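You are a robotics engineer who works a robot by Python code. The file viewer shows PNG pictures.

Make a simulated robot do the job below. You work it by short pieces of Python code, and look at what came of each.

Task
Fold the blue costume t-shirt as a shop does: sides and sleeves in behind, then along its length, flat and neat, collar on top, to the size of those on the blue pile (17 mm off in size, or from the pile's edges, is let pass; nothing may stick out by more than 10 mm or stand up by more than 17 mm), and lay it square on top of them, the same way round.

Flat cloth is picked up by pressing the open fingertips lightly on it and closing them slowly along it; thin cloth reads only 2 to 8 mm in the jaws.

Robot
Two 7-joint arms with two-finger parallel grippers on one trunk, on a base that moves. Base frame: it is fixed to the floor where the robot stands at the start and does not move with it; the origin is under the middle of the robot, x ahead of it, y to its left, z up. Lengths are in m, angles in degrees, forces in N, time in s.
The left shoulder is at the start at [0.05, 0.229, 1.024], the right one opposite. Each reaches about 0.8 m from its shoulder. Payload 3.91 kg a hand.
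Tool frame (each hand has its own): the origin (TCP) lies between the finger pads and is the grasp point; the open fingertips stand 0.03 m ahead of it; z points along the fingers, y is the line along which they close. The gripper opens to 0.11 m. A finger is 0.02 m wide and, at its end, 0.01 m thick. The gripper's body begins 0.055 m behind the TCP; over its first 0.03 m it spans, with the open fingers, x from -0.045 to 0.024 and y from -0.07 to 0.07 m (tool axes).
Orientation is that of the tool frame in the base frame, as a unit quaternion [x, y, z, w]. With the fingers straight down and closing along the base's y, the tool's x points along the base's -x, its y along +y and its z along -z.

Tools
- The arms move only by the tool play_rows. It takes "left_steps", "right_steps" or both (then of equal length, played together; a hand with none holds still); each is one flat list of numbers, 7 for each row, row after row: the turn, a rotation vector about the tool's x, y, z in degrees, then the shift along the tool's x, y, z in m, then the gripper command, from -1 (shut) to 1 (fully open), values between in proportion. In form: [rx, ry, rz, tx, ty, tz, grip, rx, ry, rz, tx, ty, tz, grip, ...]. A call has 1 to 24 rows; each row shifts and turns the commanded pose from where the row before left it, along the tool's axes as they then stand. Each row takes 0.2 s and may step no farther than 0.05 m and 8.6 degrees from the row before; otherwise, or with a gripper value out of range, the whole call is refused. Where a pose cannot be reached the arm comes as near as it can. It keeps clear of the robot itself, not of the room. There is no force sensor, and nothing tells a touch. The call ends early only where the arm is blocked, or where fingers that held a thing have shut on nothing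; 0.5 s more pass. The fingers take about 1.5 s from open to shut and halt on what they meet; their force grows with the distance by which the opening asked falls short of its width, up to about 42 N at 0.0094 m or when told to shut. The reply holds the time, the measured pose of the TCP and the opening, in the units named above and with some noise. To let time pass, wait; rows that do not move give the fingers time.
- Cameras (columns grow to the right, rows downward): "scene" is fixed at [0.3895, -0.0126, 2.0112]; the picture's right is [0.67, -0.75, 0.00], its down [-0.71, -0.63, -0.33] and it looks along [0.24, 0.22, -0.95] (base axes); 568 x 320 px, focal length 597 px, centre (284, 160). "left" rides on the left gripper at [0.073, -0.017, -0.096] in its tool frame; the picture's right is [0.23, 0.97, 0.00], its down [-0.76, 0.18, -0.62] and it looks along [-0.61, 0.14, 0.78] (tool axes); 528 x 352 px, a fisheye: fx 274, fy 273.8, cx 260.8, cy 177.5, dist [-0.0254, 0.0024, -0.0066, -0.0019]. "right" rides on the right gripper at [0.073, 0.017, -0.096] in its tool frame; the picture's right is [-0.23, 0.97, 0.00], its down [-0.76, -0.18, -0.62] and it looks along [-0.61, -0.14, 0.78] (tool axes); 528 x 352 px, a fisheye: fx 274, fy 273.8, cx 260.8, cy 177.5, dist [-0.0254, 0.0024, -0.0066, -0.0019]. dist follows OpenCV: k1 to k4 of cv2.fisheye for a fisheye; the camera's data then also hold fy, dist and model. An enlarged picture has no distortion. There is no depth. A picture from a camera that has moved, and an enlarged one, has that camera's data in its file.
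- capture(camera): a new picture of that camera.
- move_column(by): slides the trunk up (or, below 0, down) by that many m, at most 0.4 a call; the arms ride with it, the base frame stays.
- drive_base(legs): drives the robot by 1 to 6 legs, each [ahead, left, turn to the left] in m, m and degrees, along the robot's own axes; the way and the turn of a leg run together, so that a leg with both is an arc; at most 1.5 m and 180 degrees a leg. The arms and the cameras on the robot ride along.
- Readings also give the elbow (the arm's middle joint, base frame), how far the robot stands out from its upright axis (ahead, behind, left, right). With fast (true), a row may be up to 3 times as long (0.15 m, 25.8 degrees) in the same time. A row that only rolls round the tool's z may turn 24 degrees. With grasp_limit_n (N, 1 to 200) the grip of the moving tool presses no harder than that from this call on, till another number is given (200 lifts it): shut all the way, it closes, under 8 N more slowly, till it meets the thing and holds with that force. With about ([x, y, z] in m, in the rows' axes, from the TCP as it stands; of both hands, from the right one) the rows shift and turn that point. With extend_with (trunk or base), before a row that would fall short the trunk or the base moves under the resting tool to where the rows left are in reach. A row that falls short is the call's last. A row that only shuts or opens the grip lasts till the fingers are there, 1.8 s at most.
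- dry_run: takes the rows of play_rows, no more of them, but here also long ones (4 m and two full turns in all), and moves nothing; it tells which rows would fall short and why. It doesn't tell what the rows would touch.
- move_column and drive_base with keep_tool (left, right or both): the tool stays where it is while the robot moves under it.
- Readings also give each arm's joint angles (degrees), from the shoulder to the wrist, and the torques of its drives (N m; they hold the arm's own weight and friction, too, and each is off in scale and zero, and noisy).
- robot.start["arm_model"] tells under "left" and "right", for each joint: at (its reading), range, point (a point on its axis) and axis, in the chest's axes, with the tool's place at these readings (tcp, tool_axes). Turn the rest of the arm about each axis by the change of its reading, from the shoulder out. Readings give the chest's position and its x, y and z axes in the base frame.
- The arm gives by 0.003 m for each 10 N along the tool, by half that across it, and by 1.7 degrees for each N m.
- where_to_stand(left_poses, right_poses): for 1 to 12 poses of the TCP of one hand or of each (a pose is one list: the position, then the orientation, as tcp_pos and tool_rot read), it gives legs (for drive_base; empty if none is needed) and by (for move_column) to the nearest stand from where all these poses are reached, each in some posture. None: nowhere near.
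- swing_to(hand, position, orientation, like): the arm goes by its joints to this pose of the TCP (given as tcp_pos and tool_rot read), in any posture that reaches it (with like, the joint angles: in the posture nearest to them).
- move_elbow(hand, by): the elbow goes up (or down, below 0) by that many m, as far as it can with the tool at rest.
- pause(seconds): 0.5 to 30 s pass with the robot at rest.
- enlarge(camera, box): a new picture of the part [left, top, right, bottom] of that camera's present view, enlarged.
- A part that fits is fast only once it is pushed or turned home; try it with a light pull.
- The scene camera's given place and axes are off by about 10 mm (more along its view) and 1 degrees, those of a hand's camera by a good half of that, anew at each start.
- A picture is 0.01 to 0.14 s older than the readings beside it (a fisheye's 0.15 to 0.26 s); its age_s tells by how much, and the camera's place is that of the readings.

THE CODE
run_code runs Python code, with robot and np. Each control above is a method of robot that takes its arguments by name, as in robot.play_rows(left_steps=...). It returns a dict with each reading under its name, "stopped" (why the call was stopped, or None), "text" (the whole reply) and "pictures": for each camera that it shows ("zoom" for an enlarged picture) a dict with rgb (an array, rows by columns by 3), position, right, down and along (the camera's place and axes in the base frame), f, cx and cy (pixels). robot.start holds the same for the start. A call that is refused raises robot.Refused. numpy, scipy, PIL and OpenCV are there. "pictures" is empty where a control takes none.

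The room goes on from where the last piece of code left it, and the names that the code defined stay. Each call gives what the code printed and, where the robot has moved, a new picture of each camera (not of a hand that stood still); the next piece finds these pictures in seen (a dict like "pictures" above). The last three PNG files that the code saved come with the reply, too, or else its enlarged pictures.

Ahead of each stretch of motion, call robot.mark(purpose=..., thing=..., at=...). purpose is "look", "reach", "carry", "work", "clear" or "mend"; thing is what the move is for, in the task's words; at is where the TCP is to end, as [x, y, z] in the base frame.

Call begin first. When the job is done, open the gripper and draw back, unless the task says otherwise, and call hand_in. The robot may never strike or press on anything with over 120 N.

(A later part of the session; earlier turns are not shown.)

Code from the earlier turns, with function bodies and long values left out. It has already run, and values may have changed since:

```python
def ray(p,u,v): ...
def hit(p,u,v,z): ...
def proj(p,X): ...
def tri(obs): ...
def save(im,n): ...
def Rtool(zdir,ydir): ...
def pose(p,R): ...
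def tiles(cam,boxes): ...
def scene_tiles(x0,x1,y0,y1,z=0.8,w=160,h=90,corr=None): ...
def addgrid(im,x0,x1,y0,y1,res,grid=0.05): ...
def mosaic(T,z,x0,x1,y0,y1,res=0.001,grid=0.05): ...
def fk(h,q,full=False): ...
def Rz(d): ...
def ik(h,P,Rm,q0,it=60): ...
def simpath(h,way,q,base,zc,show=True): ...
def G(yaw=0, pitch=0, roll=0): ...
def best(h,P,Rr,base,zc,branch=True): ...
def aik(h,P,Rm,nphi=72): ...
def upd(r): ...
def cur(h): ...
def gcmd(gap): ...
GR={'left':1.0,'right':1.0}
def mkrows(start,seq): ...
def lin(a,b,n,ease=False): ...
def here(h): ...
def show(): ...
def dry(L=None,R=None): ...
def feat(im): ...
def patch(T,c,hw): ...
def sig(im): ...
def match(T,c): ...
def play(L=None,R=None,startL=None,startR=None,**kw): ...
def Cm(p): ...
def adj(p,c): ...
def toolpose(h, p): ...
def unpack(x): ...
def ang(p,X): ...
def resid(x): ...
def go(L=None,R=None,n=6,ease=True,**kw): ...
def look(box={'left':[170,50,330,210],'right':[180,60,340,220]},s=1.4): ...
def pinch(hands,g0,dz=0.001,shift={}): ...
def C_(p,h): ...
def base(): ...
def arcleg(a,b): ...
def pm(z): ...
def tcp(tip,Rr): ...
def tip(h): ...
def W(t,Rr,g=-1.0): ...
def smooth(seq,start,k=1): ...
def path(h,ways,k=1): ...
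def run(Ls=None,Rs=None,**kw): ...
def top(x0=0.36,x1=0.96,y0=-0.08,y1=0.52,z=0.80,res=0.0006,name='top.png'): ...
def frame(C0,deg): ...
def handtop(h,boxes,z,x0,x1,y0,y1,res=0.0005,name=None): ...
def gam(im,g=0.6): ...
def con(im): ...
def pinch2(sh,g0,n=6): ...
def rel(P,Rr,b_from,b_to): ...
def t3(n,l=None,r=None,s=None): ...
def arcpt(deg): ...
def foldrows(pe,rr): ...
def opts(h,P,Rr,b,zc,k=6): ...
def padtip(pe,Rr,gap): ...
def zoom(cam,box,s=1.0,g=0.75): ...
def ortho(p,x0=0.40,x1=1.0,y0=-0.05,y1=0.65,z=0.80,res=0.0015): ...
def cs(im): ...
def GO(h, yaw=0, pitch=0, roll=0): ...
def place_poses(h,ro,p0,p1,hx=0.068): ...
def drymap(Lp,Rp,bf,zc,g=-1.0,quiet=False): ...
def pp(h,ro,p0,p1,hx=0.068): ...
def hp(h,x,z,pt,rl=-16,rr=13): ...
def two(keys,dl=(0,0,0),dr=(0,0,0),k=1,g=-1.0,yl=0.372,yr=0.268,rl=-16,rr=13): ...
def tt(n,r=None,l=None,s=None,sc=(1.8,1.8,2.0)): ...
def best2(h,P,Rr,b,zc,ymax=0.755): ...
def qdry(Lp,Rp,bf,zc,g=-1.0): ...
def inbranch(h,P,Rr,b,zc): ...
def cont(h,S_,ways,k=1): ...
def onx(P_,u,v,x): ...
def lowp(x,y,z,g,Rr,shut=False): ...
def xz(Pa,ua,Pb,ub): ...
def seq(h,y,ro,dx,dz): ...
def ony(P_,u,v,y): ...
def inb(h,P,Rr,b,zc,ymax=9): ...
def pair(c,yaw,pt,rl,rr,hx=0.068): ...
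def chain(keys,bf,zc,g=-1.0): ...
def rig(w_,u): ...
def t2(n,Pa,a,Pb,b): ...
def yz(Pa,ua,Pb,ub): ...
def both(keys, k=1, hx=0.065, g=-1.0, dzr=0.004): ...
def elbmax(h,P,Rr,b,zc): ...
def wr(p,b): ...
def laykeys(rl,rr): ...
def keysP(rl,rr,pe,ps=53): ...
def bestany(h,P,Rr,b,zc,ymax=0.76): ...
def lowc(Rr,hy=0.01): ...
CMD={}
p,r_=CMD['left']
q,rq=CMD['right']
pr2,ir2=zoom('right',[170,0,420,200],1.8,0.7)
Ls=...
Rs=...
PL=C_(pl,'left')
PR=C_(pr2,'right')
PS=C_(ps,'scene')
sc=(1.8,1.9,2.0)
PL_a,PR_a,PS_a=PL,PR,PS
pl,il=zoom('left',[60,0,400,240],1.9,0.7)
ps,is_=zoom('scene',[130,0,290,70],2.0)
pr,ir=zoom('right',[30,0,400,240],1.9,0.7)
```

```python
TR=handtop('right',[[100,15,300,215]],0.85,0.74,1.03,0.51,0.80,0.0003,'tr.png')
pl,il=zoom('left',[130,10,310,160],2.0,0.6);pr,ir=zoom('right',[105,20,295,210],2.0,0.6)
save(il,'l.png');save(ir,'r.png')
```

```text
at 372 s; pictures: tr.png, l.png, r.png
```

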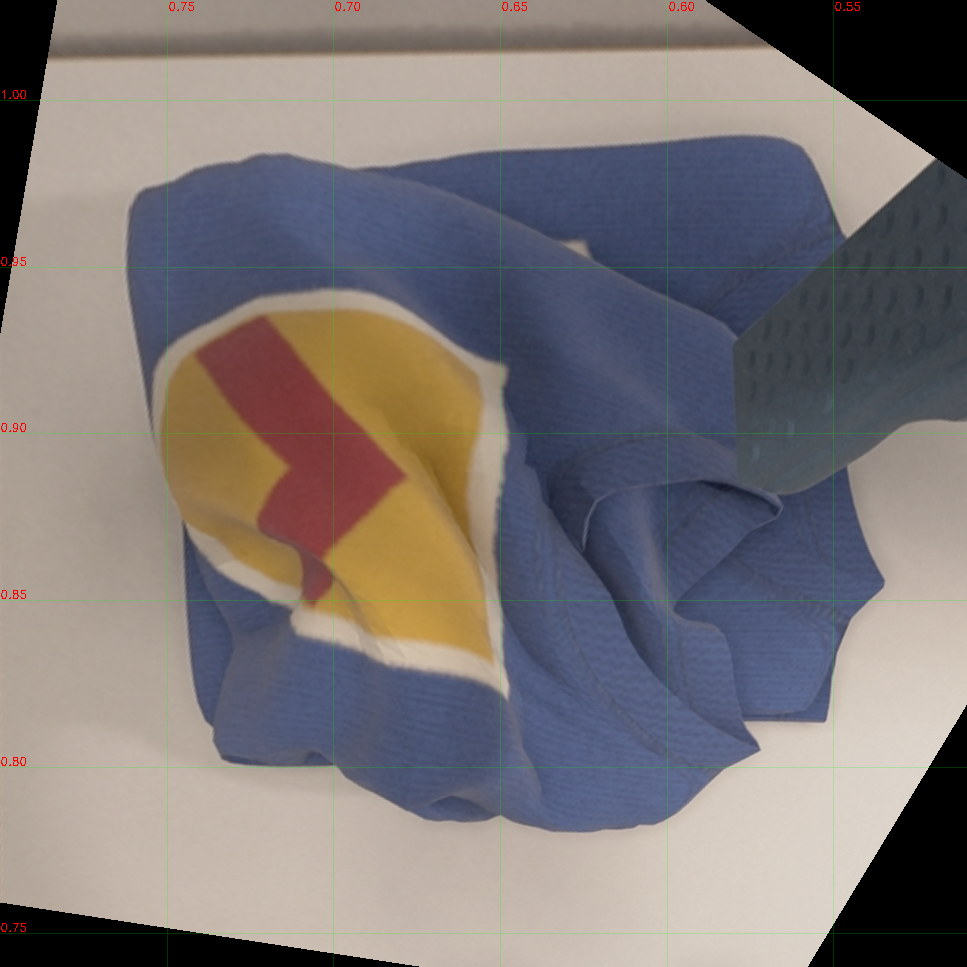

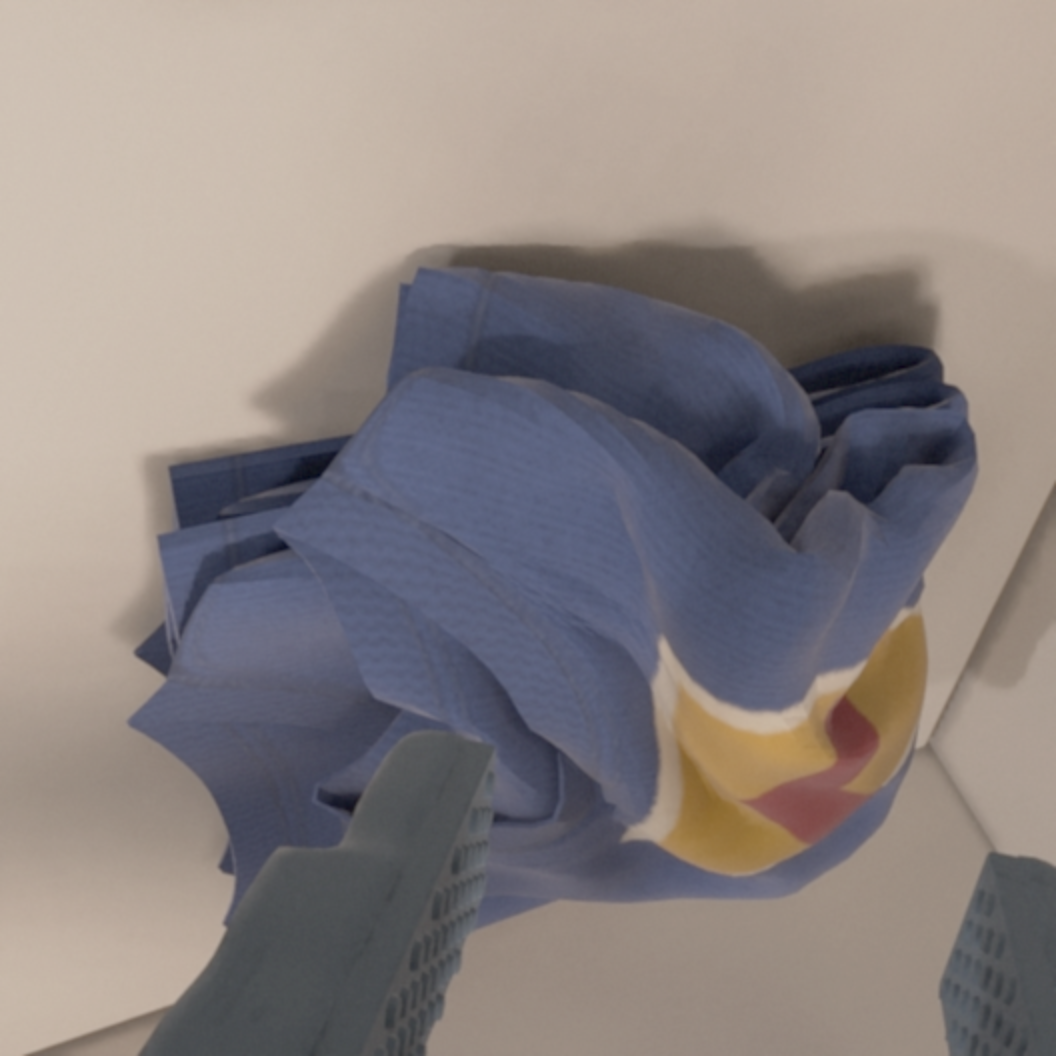

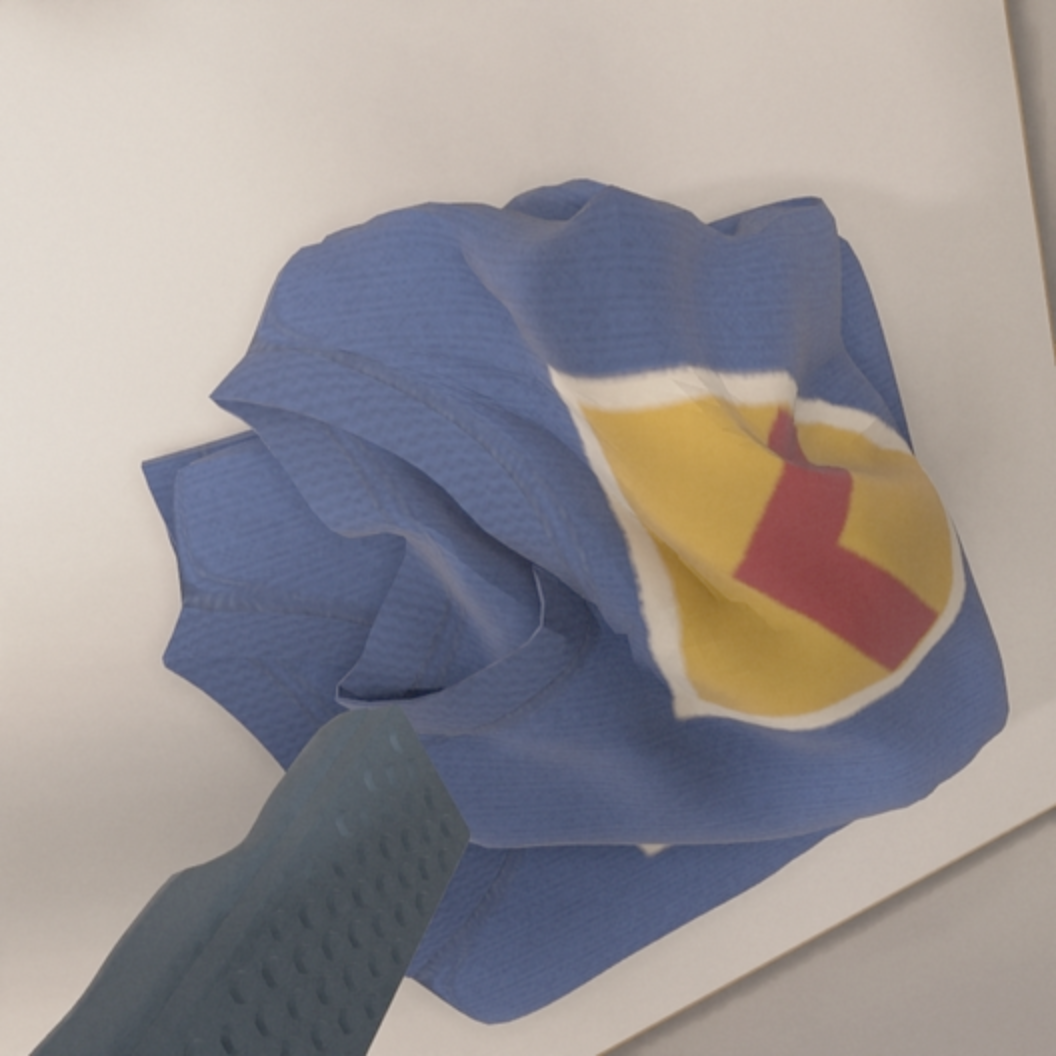

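```python
import linecache,re
ks=sorted([k for k in linecache.cache if re.fullmatch(r'code\d+',k)],key=lambda k:int(k[4:]))
print(ks[0],ks[-1],len(ks))
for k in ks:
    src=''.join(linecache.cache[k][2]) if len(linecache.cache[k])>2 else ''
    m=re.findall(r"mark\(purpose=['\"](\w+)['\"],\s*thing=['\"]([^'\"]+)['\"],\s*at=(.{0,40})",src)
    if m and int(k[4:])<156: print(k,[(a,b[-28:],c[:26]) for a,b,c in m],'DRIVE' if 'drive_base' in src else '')
```

```text
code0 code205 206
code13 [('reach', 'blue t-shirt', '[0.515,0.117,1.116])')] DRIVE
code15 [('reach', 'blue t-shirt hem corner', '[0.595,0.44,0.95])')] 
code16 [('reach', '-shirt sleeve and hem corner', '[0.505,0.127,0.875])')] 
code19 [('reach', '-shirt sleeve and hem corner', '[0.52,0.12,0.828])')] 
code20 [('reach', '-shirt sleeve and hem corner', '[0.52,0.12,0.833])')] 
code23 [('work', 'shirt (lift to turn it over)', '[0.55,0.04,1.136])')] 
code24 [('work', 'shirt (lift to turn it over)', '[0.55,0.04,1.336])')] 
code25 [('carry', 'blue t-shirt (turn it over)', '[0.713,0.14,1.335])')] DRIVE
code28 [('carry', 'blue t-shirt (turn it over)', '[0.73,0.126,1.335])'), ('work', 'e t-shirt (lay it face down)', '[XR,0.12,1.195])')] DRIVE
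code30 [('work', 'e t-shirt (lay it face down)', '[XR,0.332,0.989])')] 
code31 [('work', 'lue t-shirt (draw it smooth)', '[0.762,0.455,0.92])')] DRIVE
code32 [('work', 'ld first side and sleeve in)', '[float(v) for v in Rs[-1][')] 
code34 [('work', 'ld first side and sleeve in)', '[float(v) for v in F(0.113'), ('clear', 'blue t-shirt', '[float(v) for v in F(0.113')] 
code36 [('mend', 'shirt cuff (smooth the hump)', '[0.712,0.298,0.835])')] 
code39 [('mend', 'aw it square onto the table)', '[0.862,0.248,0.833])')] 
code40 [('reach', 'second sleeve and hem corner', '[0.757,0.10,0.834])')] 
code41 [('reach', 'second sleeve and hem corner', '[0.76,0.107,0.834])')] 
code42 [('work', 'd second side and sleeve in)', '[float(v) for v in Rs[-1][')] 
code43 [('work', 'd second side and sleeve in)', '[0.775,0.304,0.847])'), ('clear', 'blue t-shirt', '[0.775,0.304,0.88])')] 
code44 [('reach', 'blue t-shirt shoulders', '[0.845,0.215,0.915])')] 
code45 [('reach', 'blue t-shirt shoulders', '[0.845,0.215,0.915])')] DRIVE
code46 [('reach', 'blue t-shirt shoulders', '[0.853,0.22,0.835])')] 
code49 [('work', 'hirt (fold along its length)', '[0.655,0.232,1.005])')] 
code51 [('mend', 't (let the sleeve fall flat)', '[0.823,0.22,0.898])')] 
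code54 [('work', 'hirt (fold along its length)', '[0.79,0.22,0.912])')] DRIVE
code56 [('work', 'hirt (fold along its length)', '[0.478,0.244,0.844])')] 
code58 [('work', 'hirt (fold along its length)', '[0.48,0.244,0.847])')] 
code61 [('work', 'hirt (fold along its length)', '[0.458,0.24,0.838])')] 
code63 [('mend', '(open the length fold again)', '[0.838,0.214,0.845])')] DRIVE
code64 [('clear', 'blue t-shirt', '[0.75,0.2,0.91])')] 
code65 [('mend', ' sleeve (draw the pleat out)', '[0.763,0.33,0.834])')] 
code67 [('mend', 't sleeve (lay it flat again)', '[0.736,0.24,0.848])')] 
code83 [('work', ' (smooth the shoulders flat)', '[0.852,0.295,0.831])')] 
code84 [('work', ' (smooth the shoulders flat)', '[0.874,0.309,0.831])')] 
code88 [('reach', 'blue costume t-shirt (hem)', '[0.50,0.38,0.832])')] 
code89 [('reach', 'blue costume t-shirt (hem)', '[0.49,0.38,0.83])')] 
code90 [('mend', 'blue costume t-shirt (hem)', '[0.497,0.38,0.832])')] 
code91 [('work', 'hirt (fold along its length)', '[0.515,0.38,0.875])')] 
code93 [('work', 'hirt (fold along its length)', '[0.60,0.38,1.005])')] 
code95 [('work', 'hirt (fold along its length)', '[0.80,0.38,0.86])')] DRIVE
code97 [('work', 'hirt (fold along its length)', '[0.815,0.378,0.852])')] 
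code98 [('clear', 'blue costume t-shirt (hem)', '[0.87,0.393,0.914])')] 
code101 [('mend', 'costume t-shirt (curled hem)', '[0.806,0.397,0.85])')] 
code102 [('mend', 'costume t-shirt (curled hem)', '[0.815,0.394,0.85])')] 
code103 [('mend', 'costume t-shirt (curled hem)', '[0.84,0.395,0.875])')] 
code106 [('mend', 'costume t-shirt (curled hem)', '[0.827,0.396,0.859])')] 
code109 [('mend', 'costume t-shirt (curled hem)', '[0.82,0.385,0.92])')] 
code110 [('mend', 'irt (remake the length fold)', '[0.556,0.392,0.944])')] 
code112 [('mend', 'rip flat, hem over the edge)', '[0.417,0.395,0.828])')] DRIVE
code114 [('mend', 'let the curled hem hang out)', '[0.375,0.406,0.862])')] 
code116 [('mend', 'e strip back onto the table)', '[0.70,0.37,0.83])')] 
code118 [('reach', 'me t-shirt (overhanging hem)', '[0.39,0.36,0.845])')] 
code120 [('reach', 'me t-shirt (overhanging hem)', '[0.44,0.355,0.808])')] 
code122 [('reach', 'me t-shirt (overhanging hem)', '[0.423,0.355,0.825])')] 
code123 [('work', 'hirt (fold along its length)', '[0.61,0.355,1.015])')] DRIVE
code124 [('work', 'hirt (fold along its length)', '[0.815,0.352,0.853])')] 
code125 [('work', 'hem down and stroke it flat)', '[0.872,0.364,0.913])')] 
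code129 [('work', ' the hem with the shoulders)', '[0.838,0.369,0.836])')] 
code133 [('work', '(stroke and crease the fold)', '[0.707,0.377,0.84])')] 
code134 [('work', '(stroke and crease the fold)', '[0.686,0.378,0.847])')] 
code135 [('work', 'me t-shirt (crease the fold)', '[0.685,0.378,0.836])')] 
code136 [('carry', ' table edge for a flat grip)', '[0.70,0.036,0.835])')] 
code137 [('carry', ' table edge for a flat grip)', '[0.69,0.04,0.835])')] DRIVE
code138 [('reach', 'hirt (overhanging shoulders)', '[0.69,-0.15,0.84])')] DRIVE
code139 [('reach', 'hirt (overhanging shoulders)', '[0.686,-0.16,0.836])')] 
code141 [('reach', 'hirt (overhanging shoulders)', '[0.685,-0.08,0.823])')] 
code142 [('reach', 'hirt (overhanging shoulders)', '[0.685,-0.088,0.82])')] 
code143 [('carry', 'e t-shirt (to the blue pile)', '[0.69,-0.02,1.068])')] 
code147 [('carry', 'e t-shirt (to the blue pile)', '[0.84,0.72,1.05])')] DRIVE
at 372 s; pictures: none, as the robot has not moved
```

```python
KL=G(54,57,-12);KR=G(72,55,0)
Ls=path('left',[(W((0.735,0.565,0.92),G(70,47,-20),gcmd(0.06)),4),(lowp(0.755,0.555,0.822,0.06,KL),5)],1)
Rs=path('right',[(W((0.88,0.545,0.95),G(80,46,2),gcmd(0.06)),5),(lowp(0.888,0.528,0.856,0.05,KR),4)],1)
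print([elbmax('left',s[0],s[1],base(),1.09)[0] for s in Ls])
d=dry(Ls,Rs)
if 'every row' in d['text']:
    robot.mark(purpose='mend',thing='blue costume t-shirt',at=[float(v) for v in Rs[-1][0]])
    r=run(Ls,Rs);show()
    pl,il=zoom('left',[130,0,390,220],1.9,0.6);pr,ir=zoom('right',[140,0,400,220],1.9,0.6);ps,is_=zoom('scene',[150,0,290,70],2.0)
    save(il,'l.png');save(ir,'r.png');save(is_,'s.png')
```

```text
[0.745, 0.74, 0.736, 0.732, 0.729, 0.728, 0.726, 0.724, 0.722]
every row is in reach
left at [0.7445 0.5525 0.8633] err mm [-0.6  0.5  0.2] deg [-0.1 -0.1 -0. ] gap 0.0604 tq [15.65, 1.57, 6.4, -0.7, -0.33, -0.64, -0.07]
right at [0.8841 0.5183 0.8939] err mm [-0.7  0.   0.2] deg [-0.  -0.1  0. ] gap 0.0498 tq [8.03, 2.44, 4.79, 1.35, 0.15, -0.64, -0.15]
left [0.7445, 0.5525, 0.8633] [0.317, 0.816, 0.422, 0.235] gap 0.0604 q [97.7, -9.4, -120.0, 93.8, 44.7, -89.4, 45.6] tq [15.65, 1.57, 6.4, -0.7, -0.33, -0.64, -0.07] elb [0.523, 0.689, 1.1191]
right [0.8841, 0.5183, 0.8939] [0.138, 0.876, 0.456, 0.073] gap 0.0498 q [69.1, 50.2, -76.5, 94.3, -100.3, 33.2, -93.8] tq [8.03, 2.44, 4.79, 1.35, 0.15, -0.64, -0.15] elb [0.716, 0.0949, 1.0171]
base [0.2852, 0.3839, 27.2] chest [0.2842, 0.3843, 1.0888] out [0.63, 0.3, 0.3, 0.52] t 374.7
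at 375 s; pictures: scene, right, left, l.png, r.png, s.png
```

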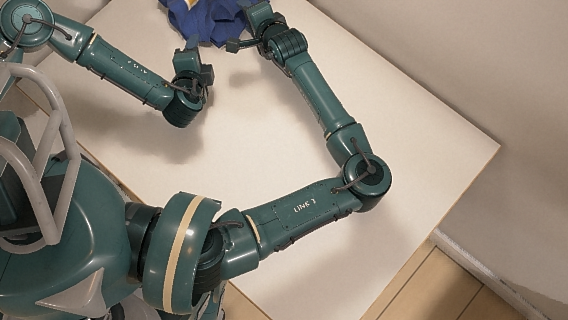

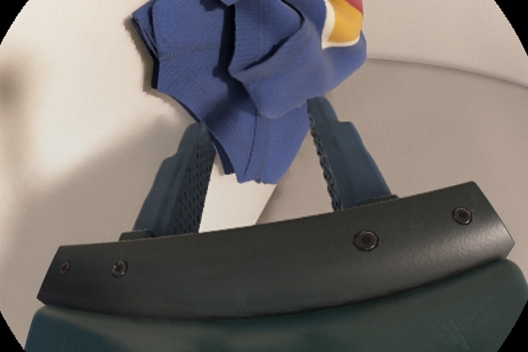

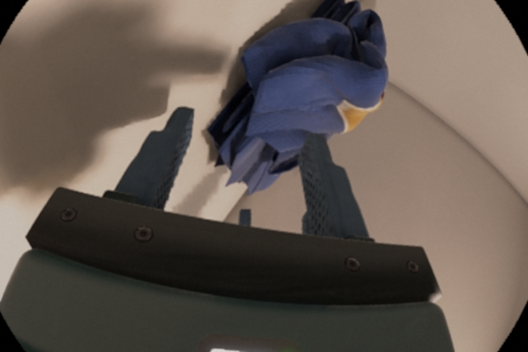

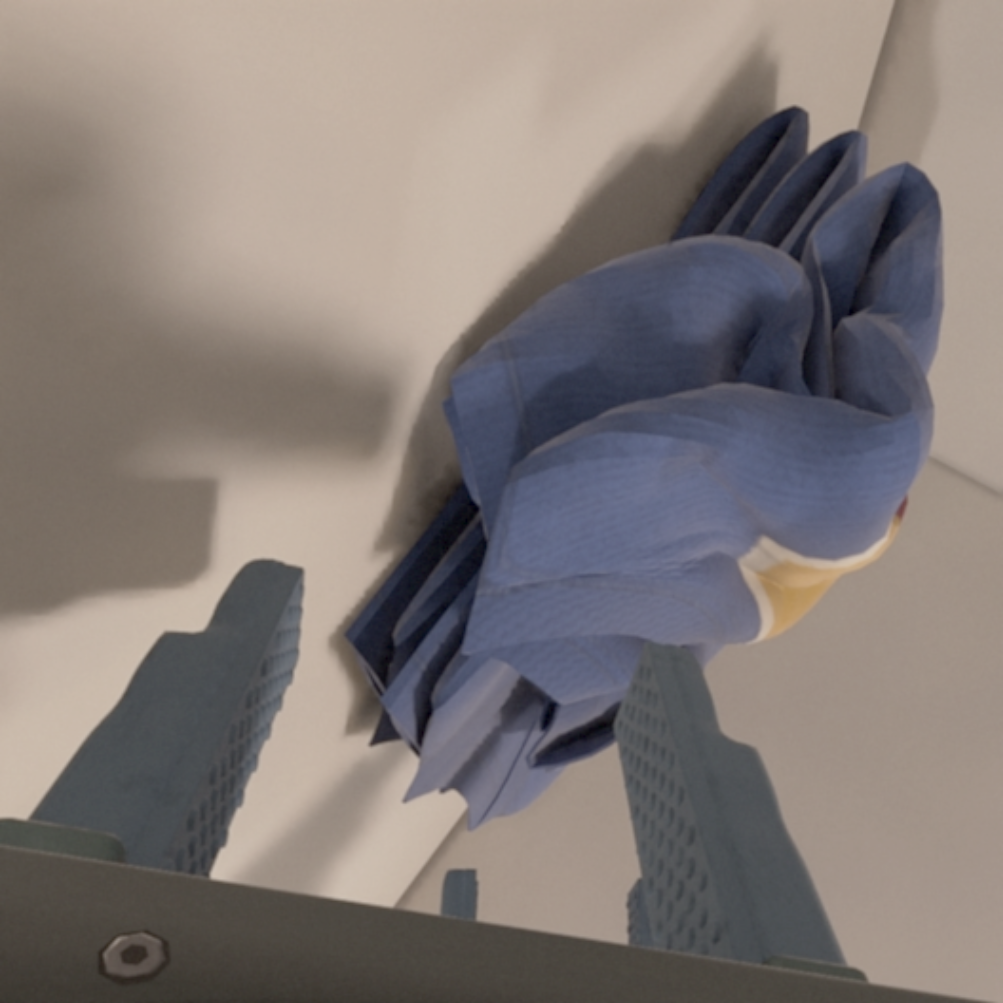

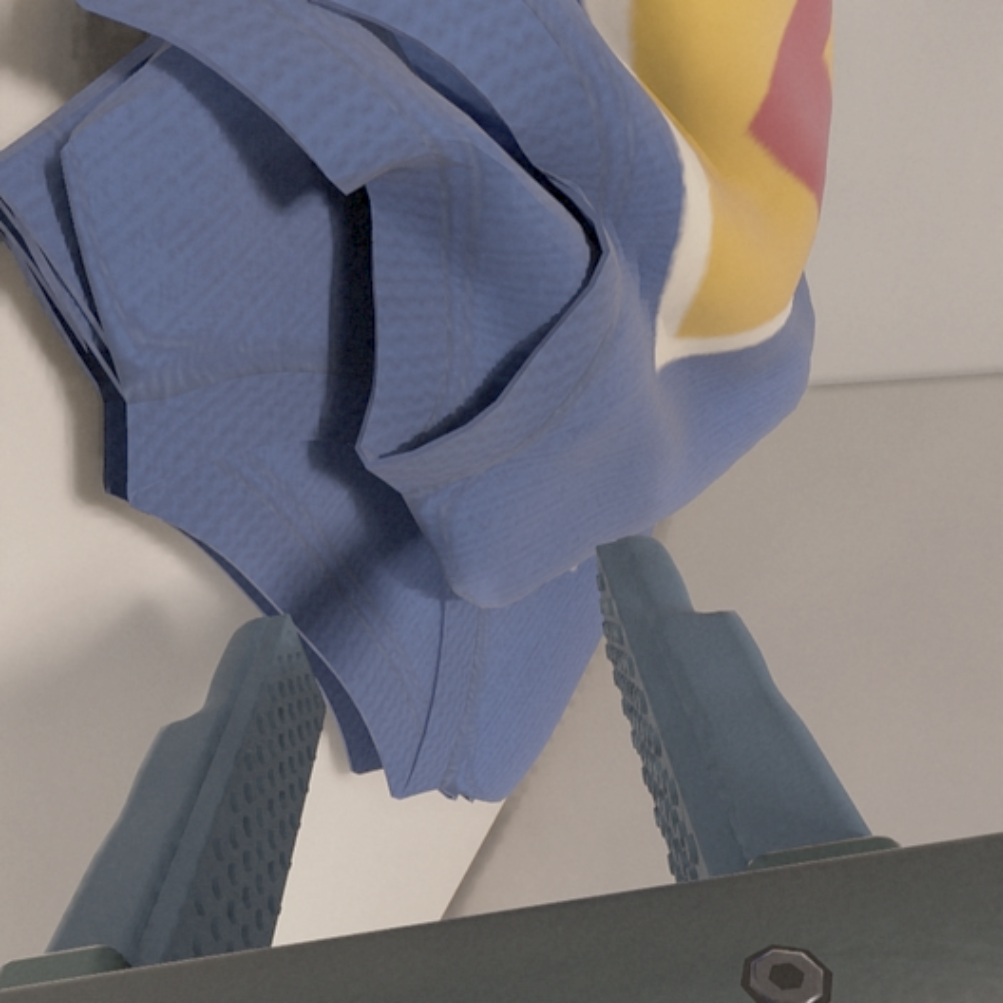

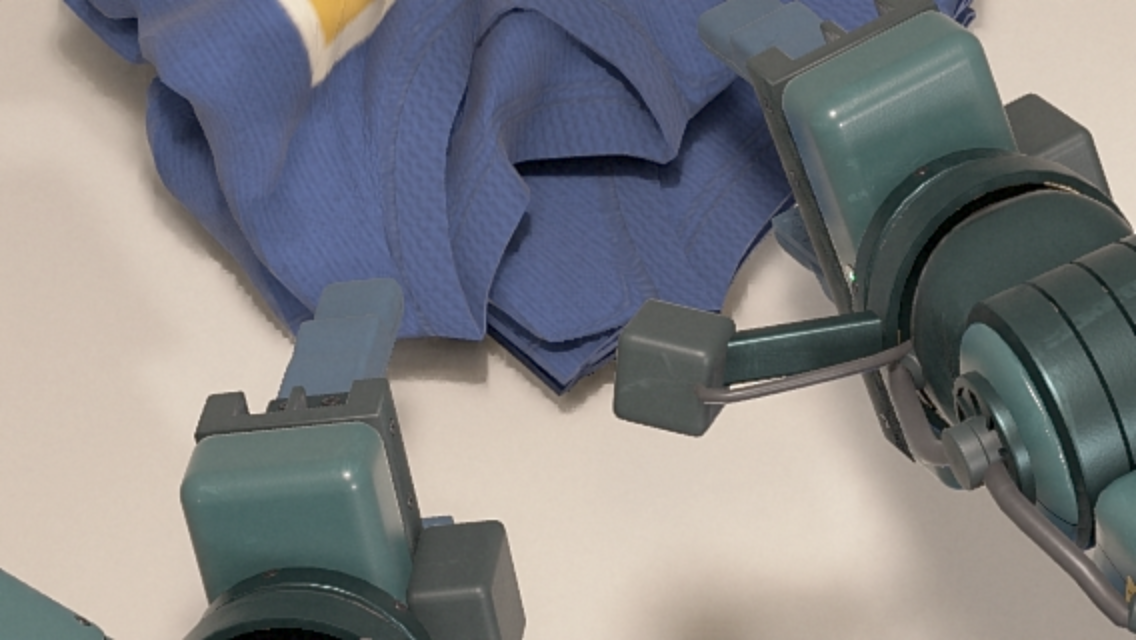

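```python
PL=C_(pl,'left');PR=C_(pr,'right');PS=C_(ps,'scene');sc=(1.9,1.9,2.0)
def t3(n,obs):
    X,e=tri([(P_,u/k,v/k) for P_,(u,v),k in obs]);print(n,X.round(4),e);return X
t3('far collar tip',[(PR,(360,455),1.9),(PL,(530,764),1.9),(PR_a,(430,688),1.8),(PS_a,(731,141),2.0)])
t3('far rib seam',[(PR,(402,495),1.9),(PR_a,(440,712),1.8),(PS_a,(745,105),2.0)])
t3('far shoulder a',[(PR,(455,592),1.9),(PR_a,(455,795),1.8)])
t3('far shoulder b',[(PR,(487,607),1.9),(PR_a,(472,804),1.8),(PS_a,(808,45),2.0)])
t3('near collar tip',[(PL,(463,655),1.9),(PR_a,(335,358),1.8),(PL_a,(186,386),1.9),(PS,(485,338),2.0)])
t3('near rib seam',[(PL,(478,592),1.9),(PR_a,(346,290),1.8),(PL_a,(222,345),1.9)])
t3('near shoulder',[(PL,(512,470),1.9),(PR_a,(367,157),1.8),(PL_a,(243,250),1.9)])
t3('near hem corner',[(PL,(451,379),1.9),(PR_a,(297,143),1.8),(PL_a,(308,183),1.9)])
t3('pile near collar tip',[(PL,(403,802),1.9),(PR,(127,499),1.9),(PR_a,(263,712),1.8),(PL_a,(221,562),1.9)])
t3('pile far collar tip',[(PL,(468,829),1.9),(PR,(393,798),1.9),(PL_a,(419,699),1.9)])
t3('pile hem corner',[(PL,(382,701),1.9),(PR_a,(228,462),1.8),(PL_a,(126,402),1.9)])
```

```text
far collar tip [0.8744 0.5671 0.8462] [array([-4.5, -2.6]), array([1.9, 2.4]), array([-5.6,  0. ]), array([-1. , -4.2])]
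far rib seam [0.8847 0.5694 0.8493] [array([-3.9, -4.3]), array([0.7, 3.1]), array([ 0.1, -1.7])]
far shoulder a [0.914  0.5706 0.8492] [array([ 0.2, -0.6]), array([-0.2,  0.4])]
far shoulder b [0.91   0.5652 0.8588] [array([-7.6, -3.9]), array([3.4, 3.5]), array([ 0. , -2.4])]
near collar tip [0.8039 0.5729 0.8328] [array([2.3, 3.7]), array([-9.2, -5.2]), array([4. , 2.4]), array([-1. , -2.3])]
near rib seam [0.7974 0.5861 0.8294] [array([3.2, 4.3]), array([-6.9, -4.9]), array([5.7, 2.2])]
near shoulder [0.7814 0.6053 0.8265] [array([ 0.7, 12.3]), array([-5.2, -7.7]), array([10.7, -1. ])]
near hem corner [0.7792 0.618  0.8017] [array([3.3, 4.7]), array([-6.6, -5.8]), array([5.3, 3.7])]
pile near collar tip [0.8573 0.5341 0.8264] [array([3.7, 3.1]), array([-4.8, -1.2]), array([-7.4, -4. ]), array([6.4, 2.8])]
pile far collar tip [0.9581 0.5357 0.8237] [array([2.1, 2.5]), array([-5.7, -0.1]), array([ 2.4, -0.4])]
pile hem corner [0.8137 0.553  0.8198] [array([3.2, 4.3]), array([-7.8, -5.3]), array([7.2, 2.3])]
at 375 s; pictures: none, as the robot has not moved
```

```python
Ls=path('left',[(lowp(0.772,0.574,0.815,0.085,KL),3),(lowp(0.798,0.599,0.815,0.085,KL),5)],1)
Rs=path('right',[(lowp(0.893,0.550,0.8465,0.05,KR),3),(lowp(0.902,0.583,0.8465,0.05,KR),5)],1)
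d=dry(Ls,Rs)
if 'every row' in d['text']:
    robot.mark(purpose='reach',thing='blue costume t-shirt',at=[float(v) for v in Rs[-1][0]])
    r=run(Ls,Rs)
    pl,il=zoom('left',[130,40,350,220],1.9,0.6);pr,ir=zoom('right',[160,40,380,220],1.9,0.6)
    save(il,'l.png');save(ir,'r.png')
```

```text
every row is in reach
left at [0.7916 0.6024 0.8666] err mm [-0.5  0.9 -0. ] deg [-0.1 -0.1 -0. ] gap 0.0847 tq [16.12, 0.99, 6.1, -1.29, -0.43, -0.47, -0.1]
right at [0.8986 0.5729 0.8856] err mm [-0.2 -0.4  1.4] deg [-0.2 -0.1  0. ] gap 0.0498 tq [7.84, 0.94, 3.42, 0.77, 0.09, -0.54, -0.11]
at 377 s; pictures: scene, right, left, l.png, r.png
```

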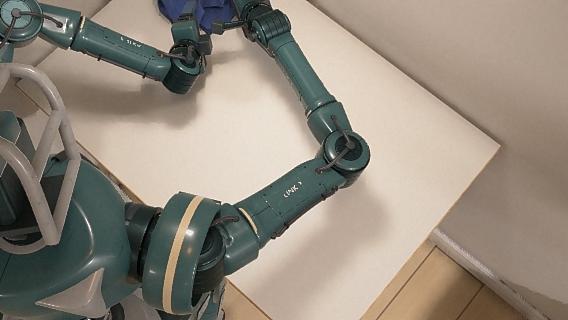

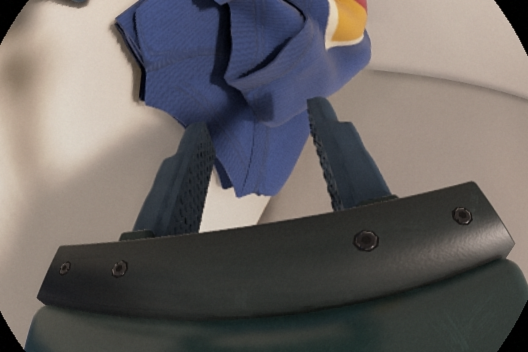

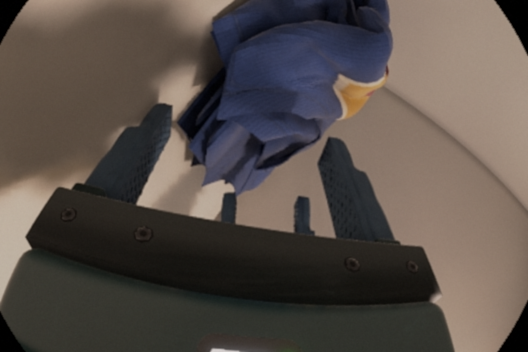

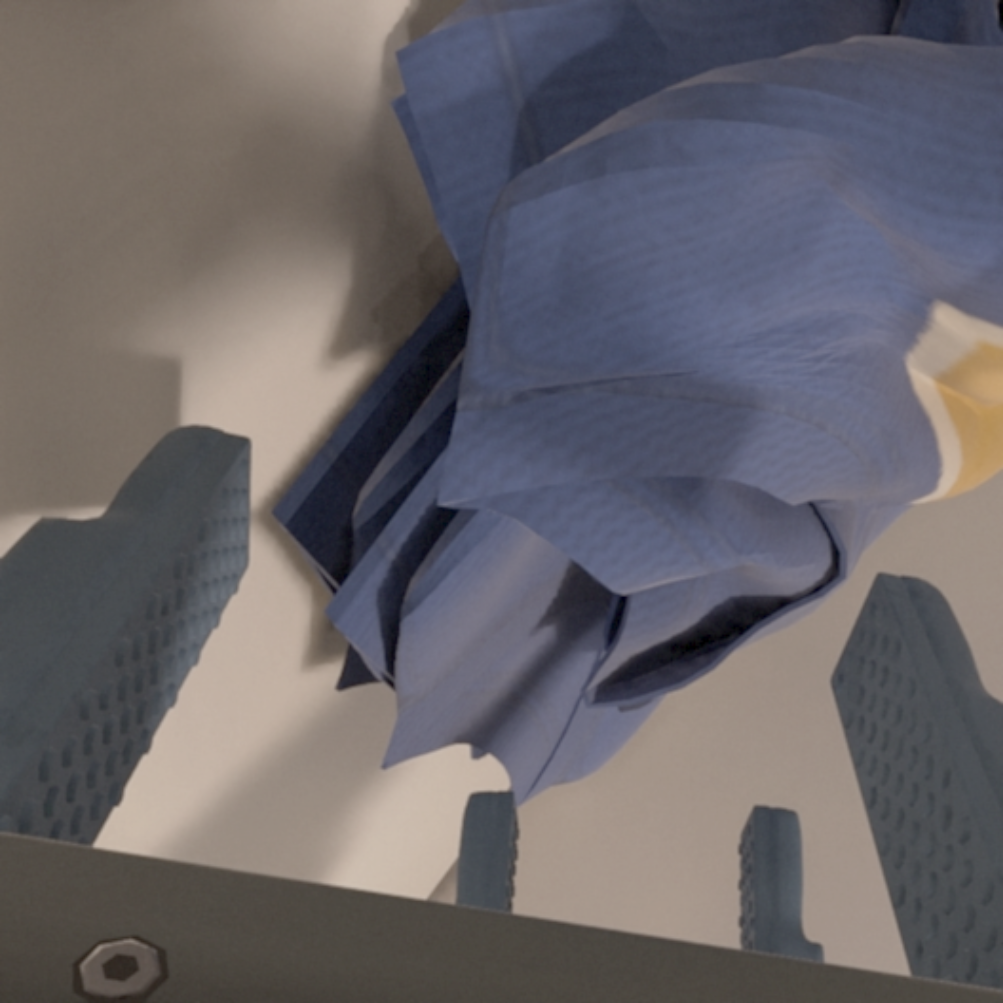

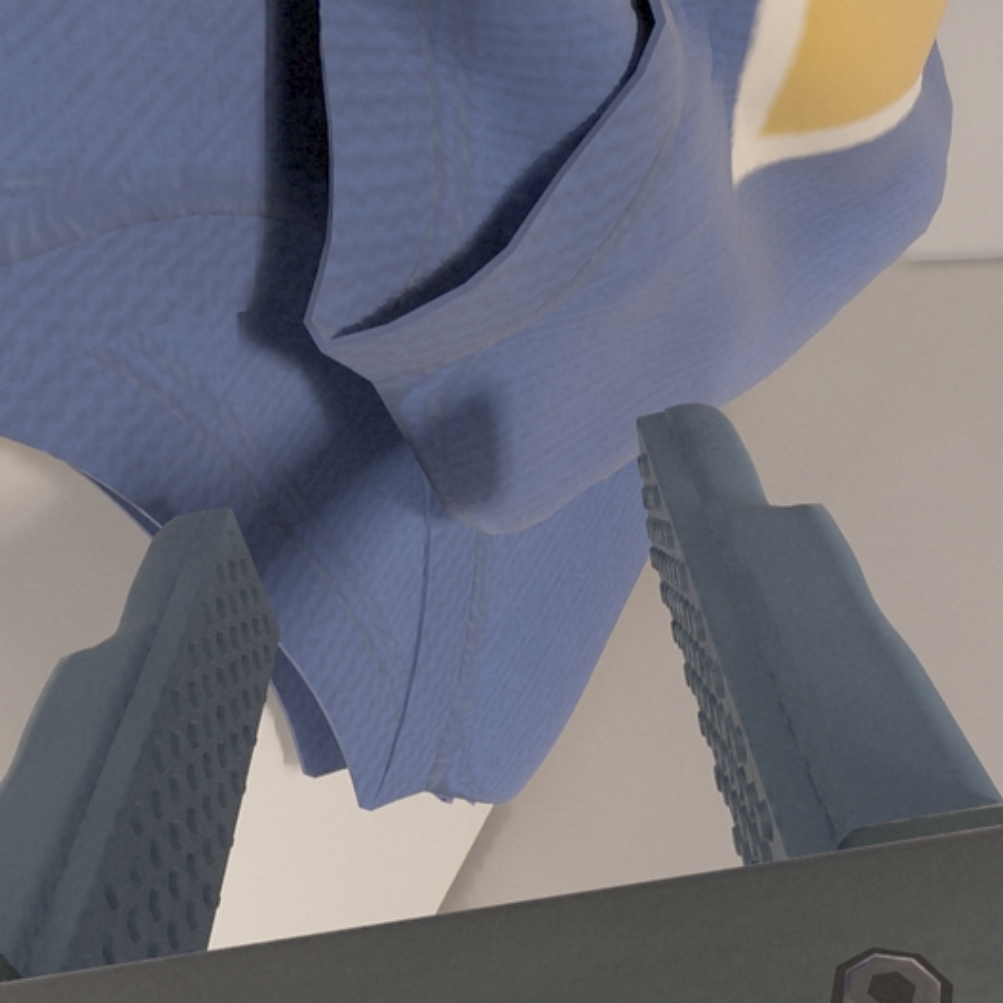

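```python
import linecache
show()
print(CMD.keys(), GR)
PS,ims=zoom('scene',[220,0,380,110],2.0)
save(ims,'s.png')
PL,iml=zoom('left',[120,20,400,260],1.8); save(iml,'l.png')
PR,imr=zoom('right',[120,20,400,260],1.8); save(imr,'r.png')
PS=C_(PS,'scene');PL=C_(PL,'left');PR=C_(PR,'right')
print(ims.shape,iml.shape,imr.shape)
print(proj(PS,[0.9,0.65,0.83]))
```

```text
left [0.7916, 0.6024, 0.8666] [0.317, 0.816, 0.422, 0.235] gap 0.0847 q [97.8, -5.4, -121.7, 85.9, 43.5, -79.9, 38.8] tq [16.12, 0.99, 6.1, -1.29, -0.43, -0.47, -0.1] elb [0.5168, 0.71, 1.12]
right [0.8986, 0.5729, 0.8856] [0.138, 0.877, 0.455, 0.073] gap 0.0498 q [70.2, 39.6, -77.0, 83.5, -101.5, 33.6, -94.5] tq [7.84, 0.94, 3.42, 0.77, 0.09, -0.54, -0.11] elb [0.7288, 0.1511, 1.0082]
base [0.2852, 0.3839, 27.2] chest [0.2839, 0.3842, 1.0889] out [0.67, 0.3, 0.3, 0.48] t 376.8
dict_keys(['left', 'right']) {'left': 0.5454545454545456, 'right': -0.09090909090909083}
(640, 1136, 3) (950, 950, 3) (950, 950, 3)
[ 35.4561004  -15.90836066]
at 377 s; pictures: s.png, l.png, r.png
```

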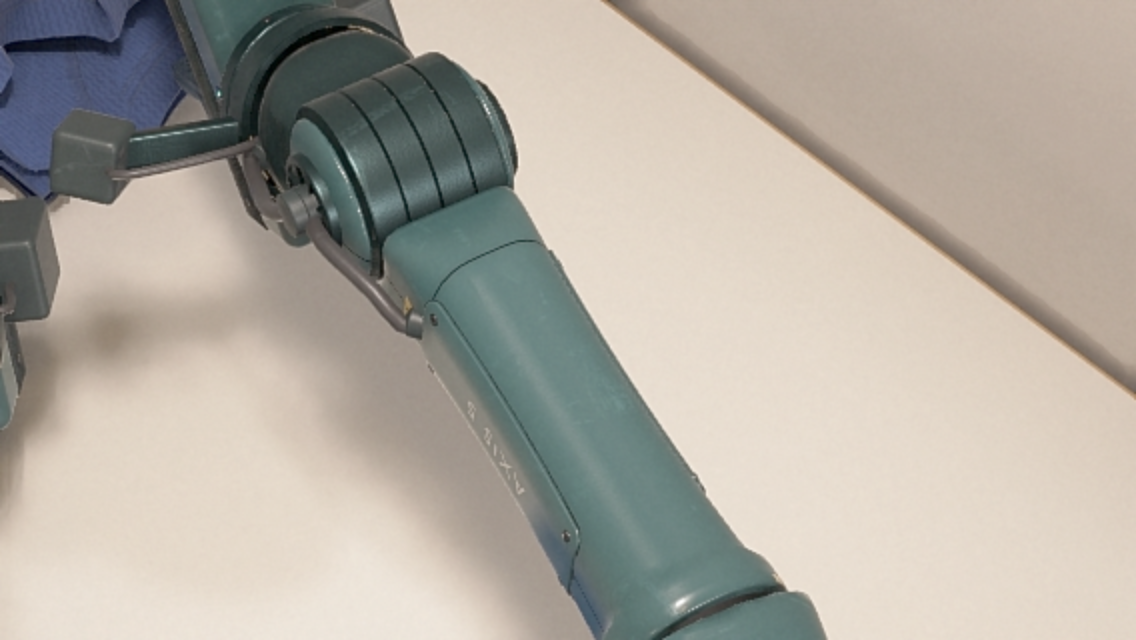

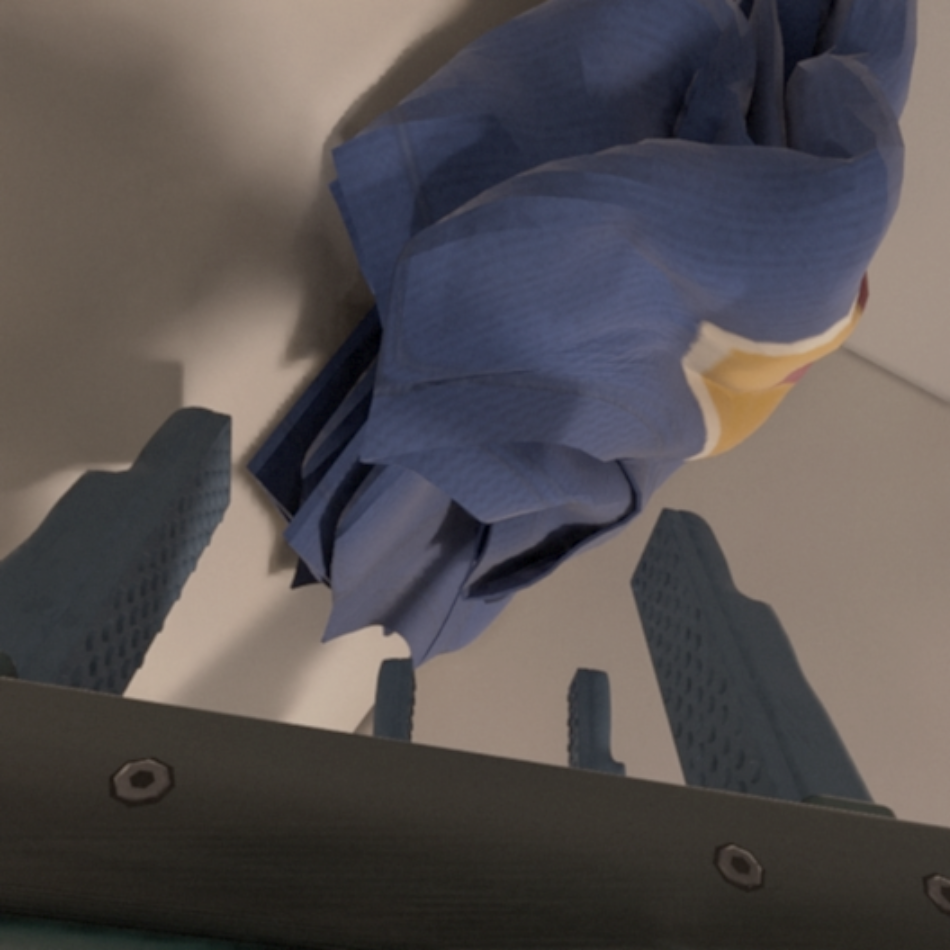

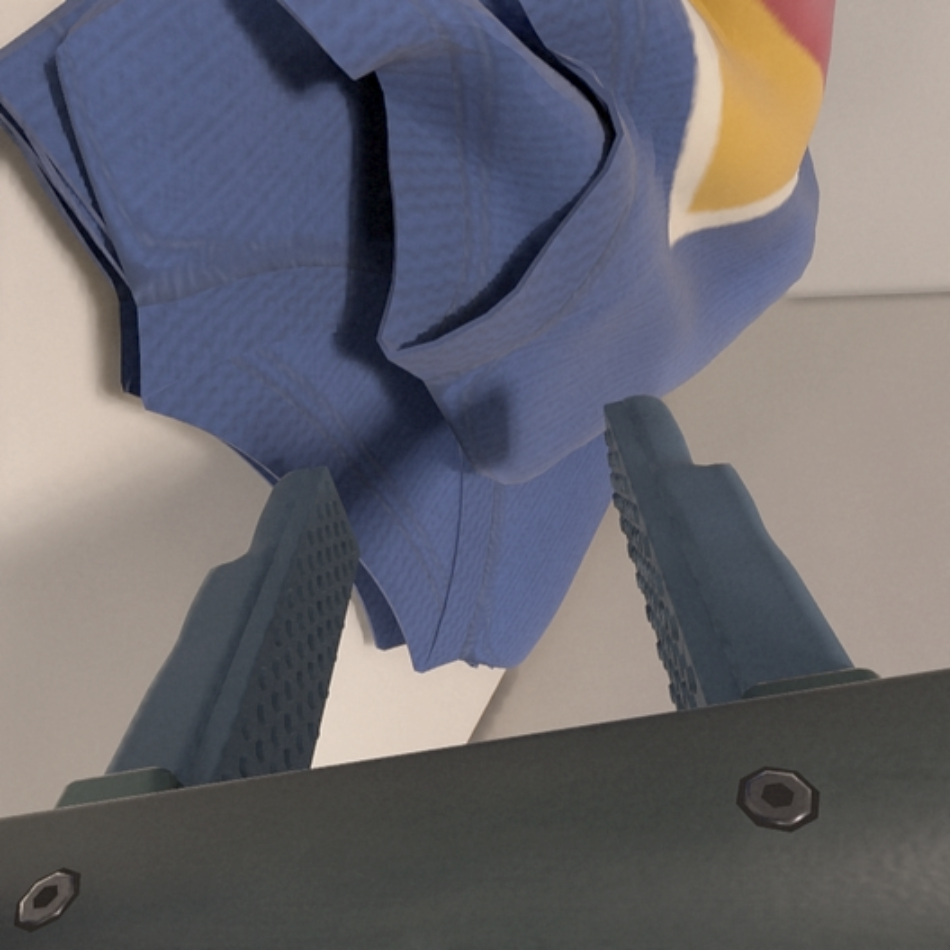

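```python
PS,ims=zoom('scene',[120,0,280,90],2.0);PS=C_(PS,'scene')
save(ims,'s.png')
p,im=zoom('right',[0,0,528,352],1.6);save(im,'r0.png')
p,im=zoom('left',[0,0,528,352],1.6);save(im,'l0.png')
tt('pile near tip',r=(146,406),l=(287,540))
tt('pile far tip',r=(418,670),l=(323,642))
tt('pile near hem corner',r=(0,92),l=(248,467))
tt('near collar tip',r=(358,78),l=(487,522))
tt('far collar tip',r=(385,350),l=(468,598))
tt('far shoulder',r=(503,484),l=(418,665))
print(hit(PR,146/1.8,406/1.8,0.825),hit(PR,418/1.8,670/1.8,0.825))
```

```text
pile near tip [0.8878 0.5912 0.7843] [array([ 0.2, -0.1]), array([-0.2,  0.1])]
pile far tip [0.9886 0.5748 0.7918] [array([-34.6,   6.5]), array([25. , -1.5])]
pile near hem corner [0.8305 0.6035 0.7972] [array([-9.1,  2.3]), array([ 5.8, -2. ])]
near collar tip [0.8511 0.6288 0.8488] [array([-8.2,  3.6]), array([ 5.4, -0.6])]
far collar tip [0.8883 0.6109 0.8454] [array([-1.2,  0.5]), array([ 0.8, -0.2])]
far shoulder [0.9098 0.5935 0.8537] [array([-46.2,   8.2]), array([28.1,  0.8])]
[0.87085182 0.57592218 0.825     ] [0.97210432 0.57996918 0.825     ]
at 377 s; pictures: s.png, r0.png, l0.png
```

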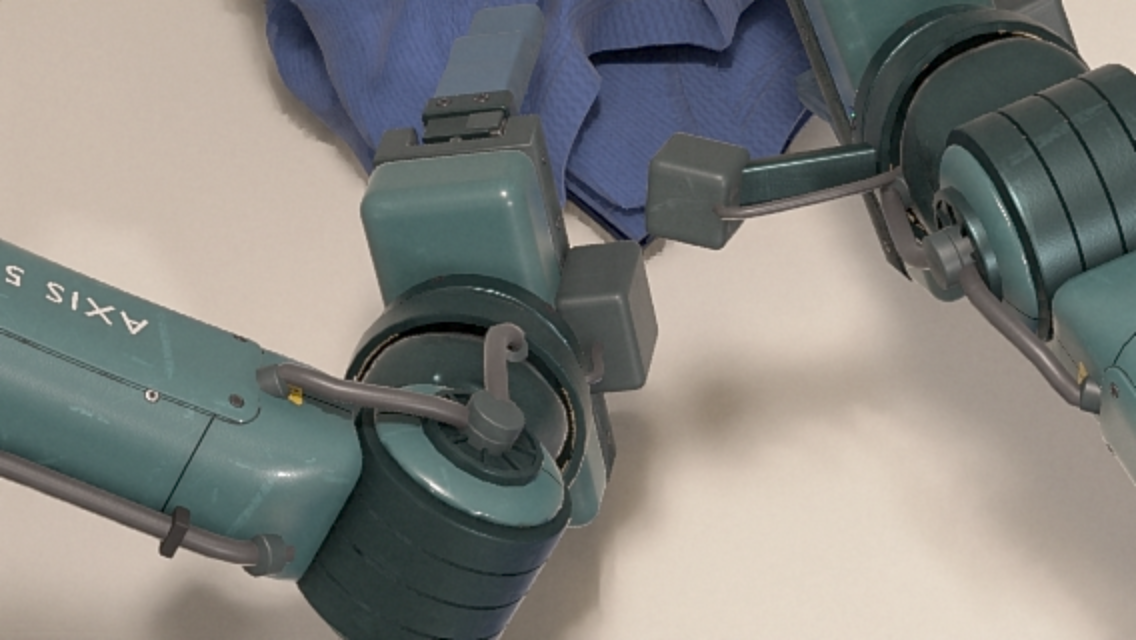

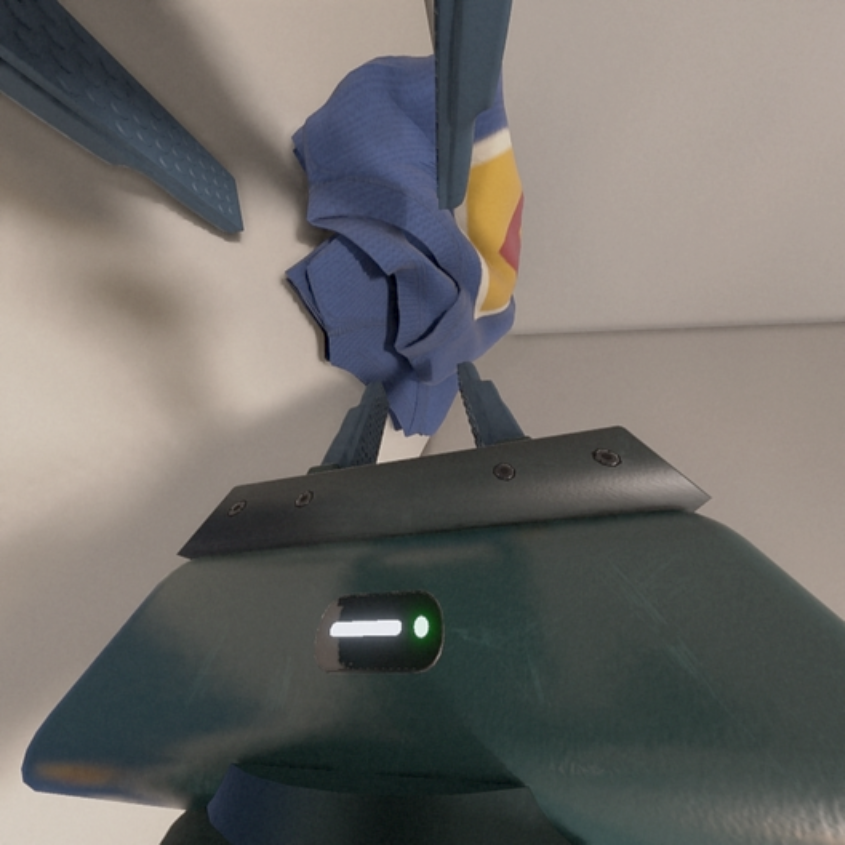

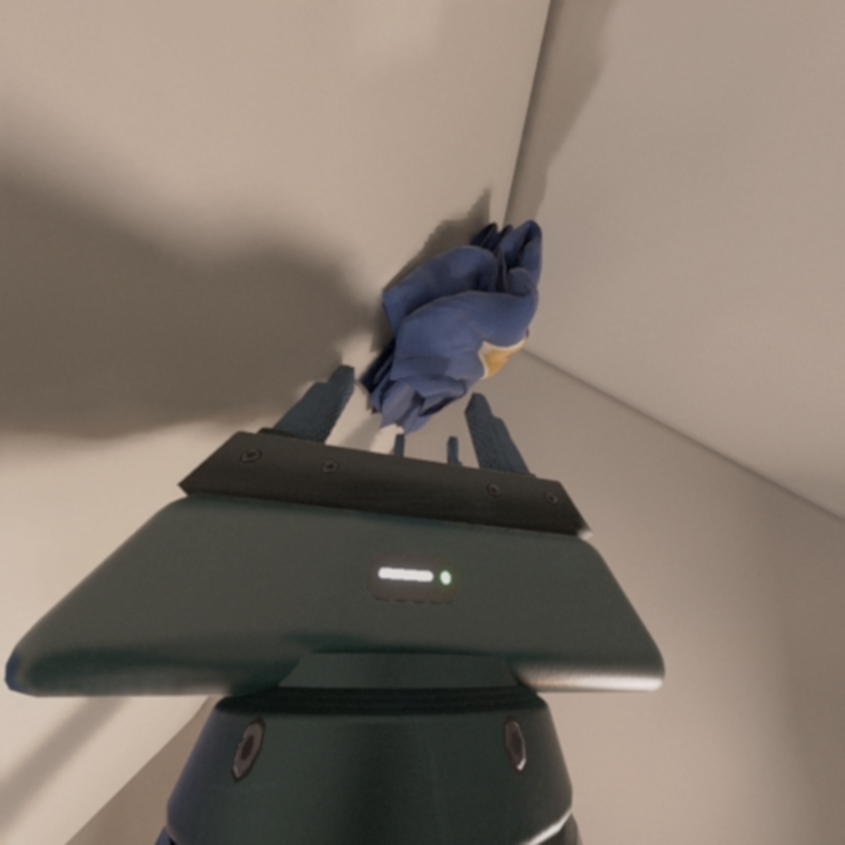

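```python
PR2,im=zoom('right',[160,50,340,230],1.8);save(im,'r.png');PR2=C_(PR2,'right')
print(PR['position'],PL['position'])
for y in (0.595,0.605,0.615,0.625): print('far shoulder ray',ony(PR,503/1.8,484/1.8,y),' rib seam',ony(PR,428/1.8,383/1.8,y))
for x in (0.91,0.92,0.93,0.94): print('L ray', onx(PL,418/1.8,665/1.8,x), onx(PL,470/1.8,650/1.8,x))
```

```text
[0.81929138 0.52956732 0.94951827] [0.67317171 0.59653807 0.90278259]
far shoulder ray [0.9034 0.595  0.876 ]  rib seam [0.8809 0.595  0.8715]
far shoulder ray [0.9163 0.605  0.8648]  rib seam [0.8903 0.605  0.8596]
far shoulder ray [0.9291 0.615  0.8536]  rib seam [0.8997 0.615  0.8477]
far shoulder ray [0.942  0.625  0.8424]  rib seam [0.9091 0.625  0.8358]
L ray [0.91   0.5836 0.8393] [0.91   0.5982 0.8506]
L ray [0.92   0.5831 0.8366] [0.92   0.5983 0.8484]
L ray [0.93   0.5825 0.8339] [0.93   0.5984 0.8462]
L ray [0.94   0.582  0.8312] [0.94   0.5984 0.844 ]
at 377 s; pictures: r.png
```

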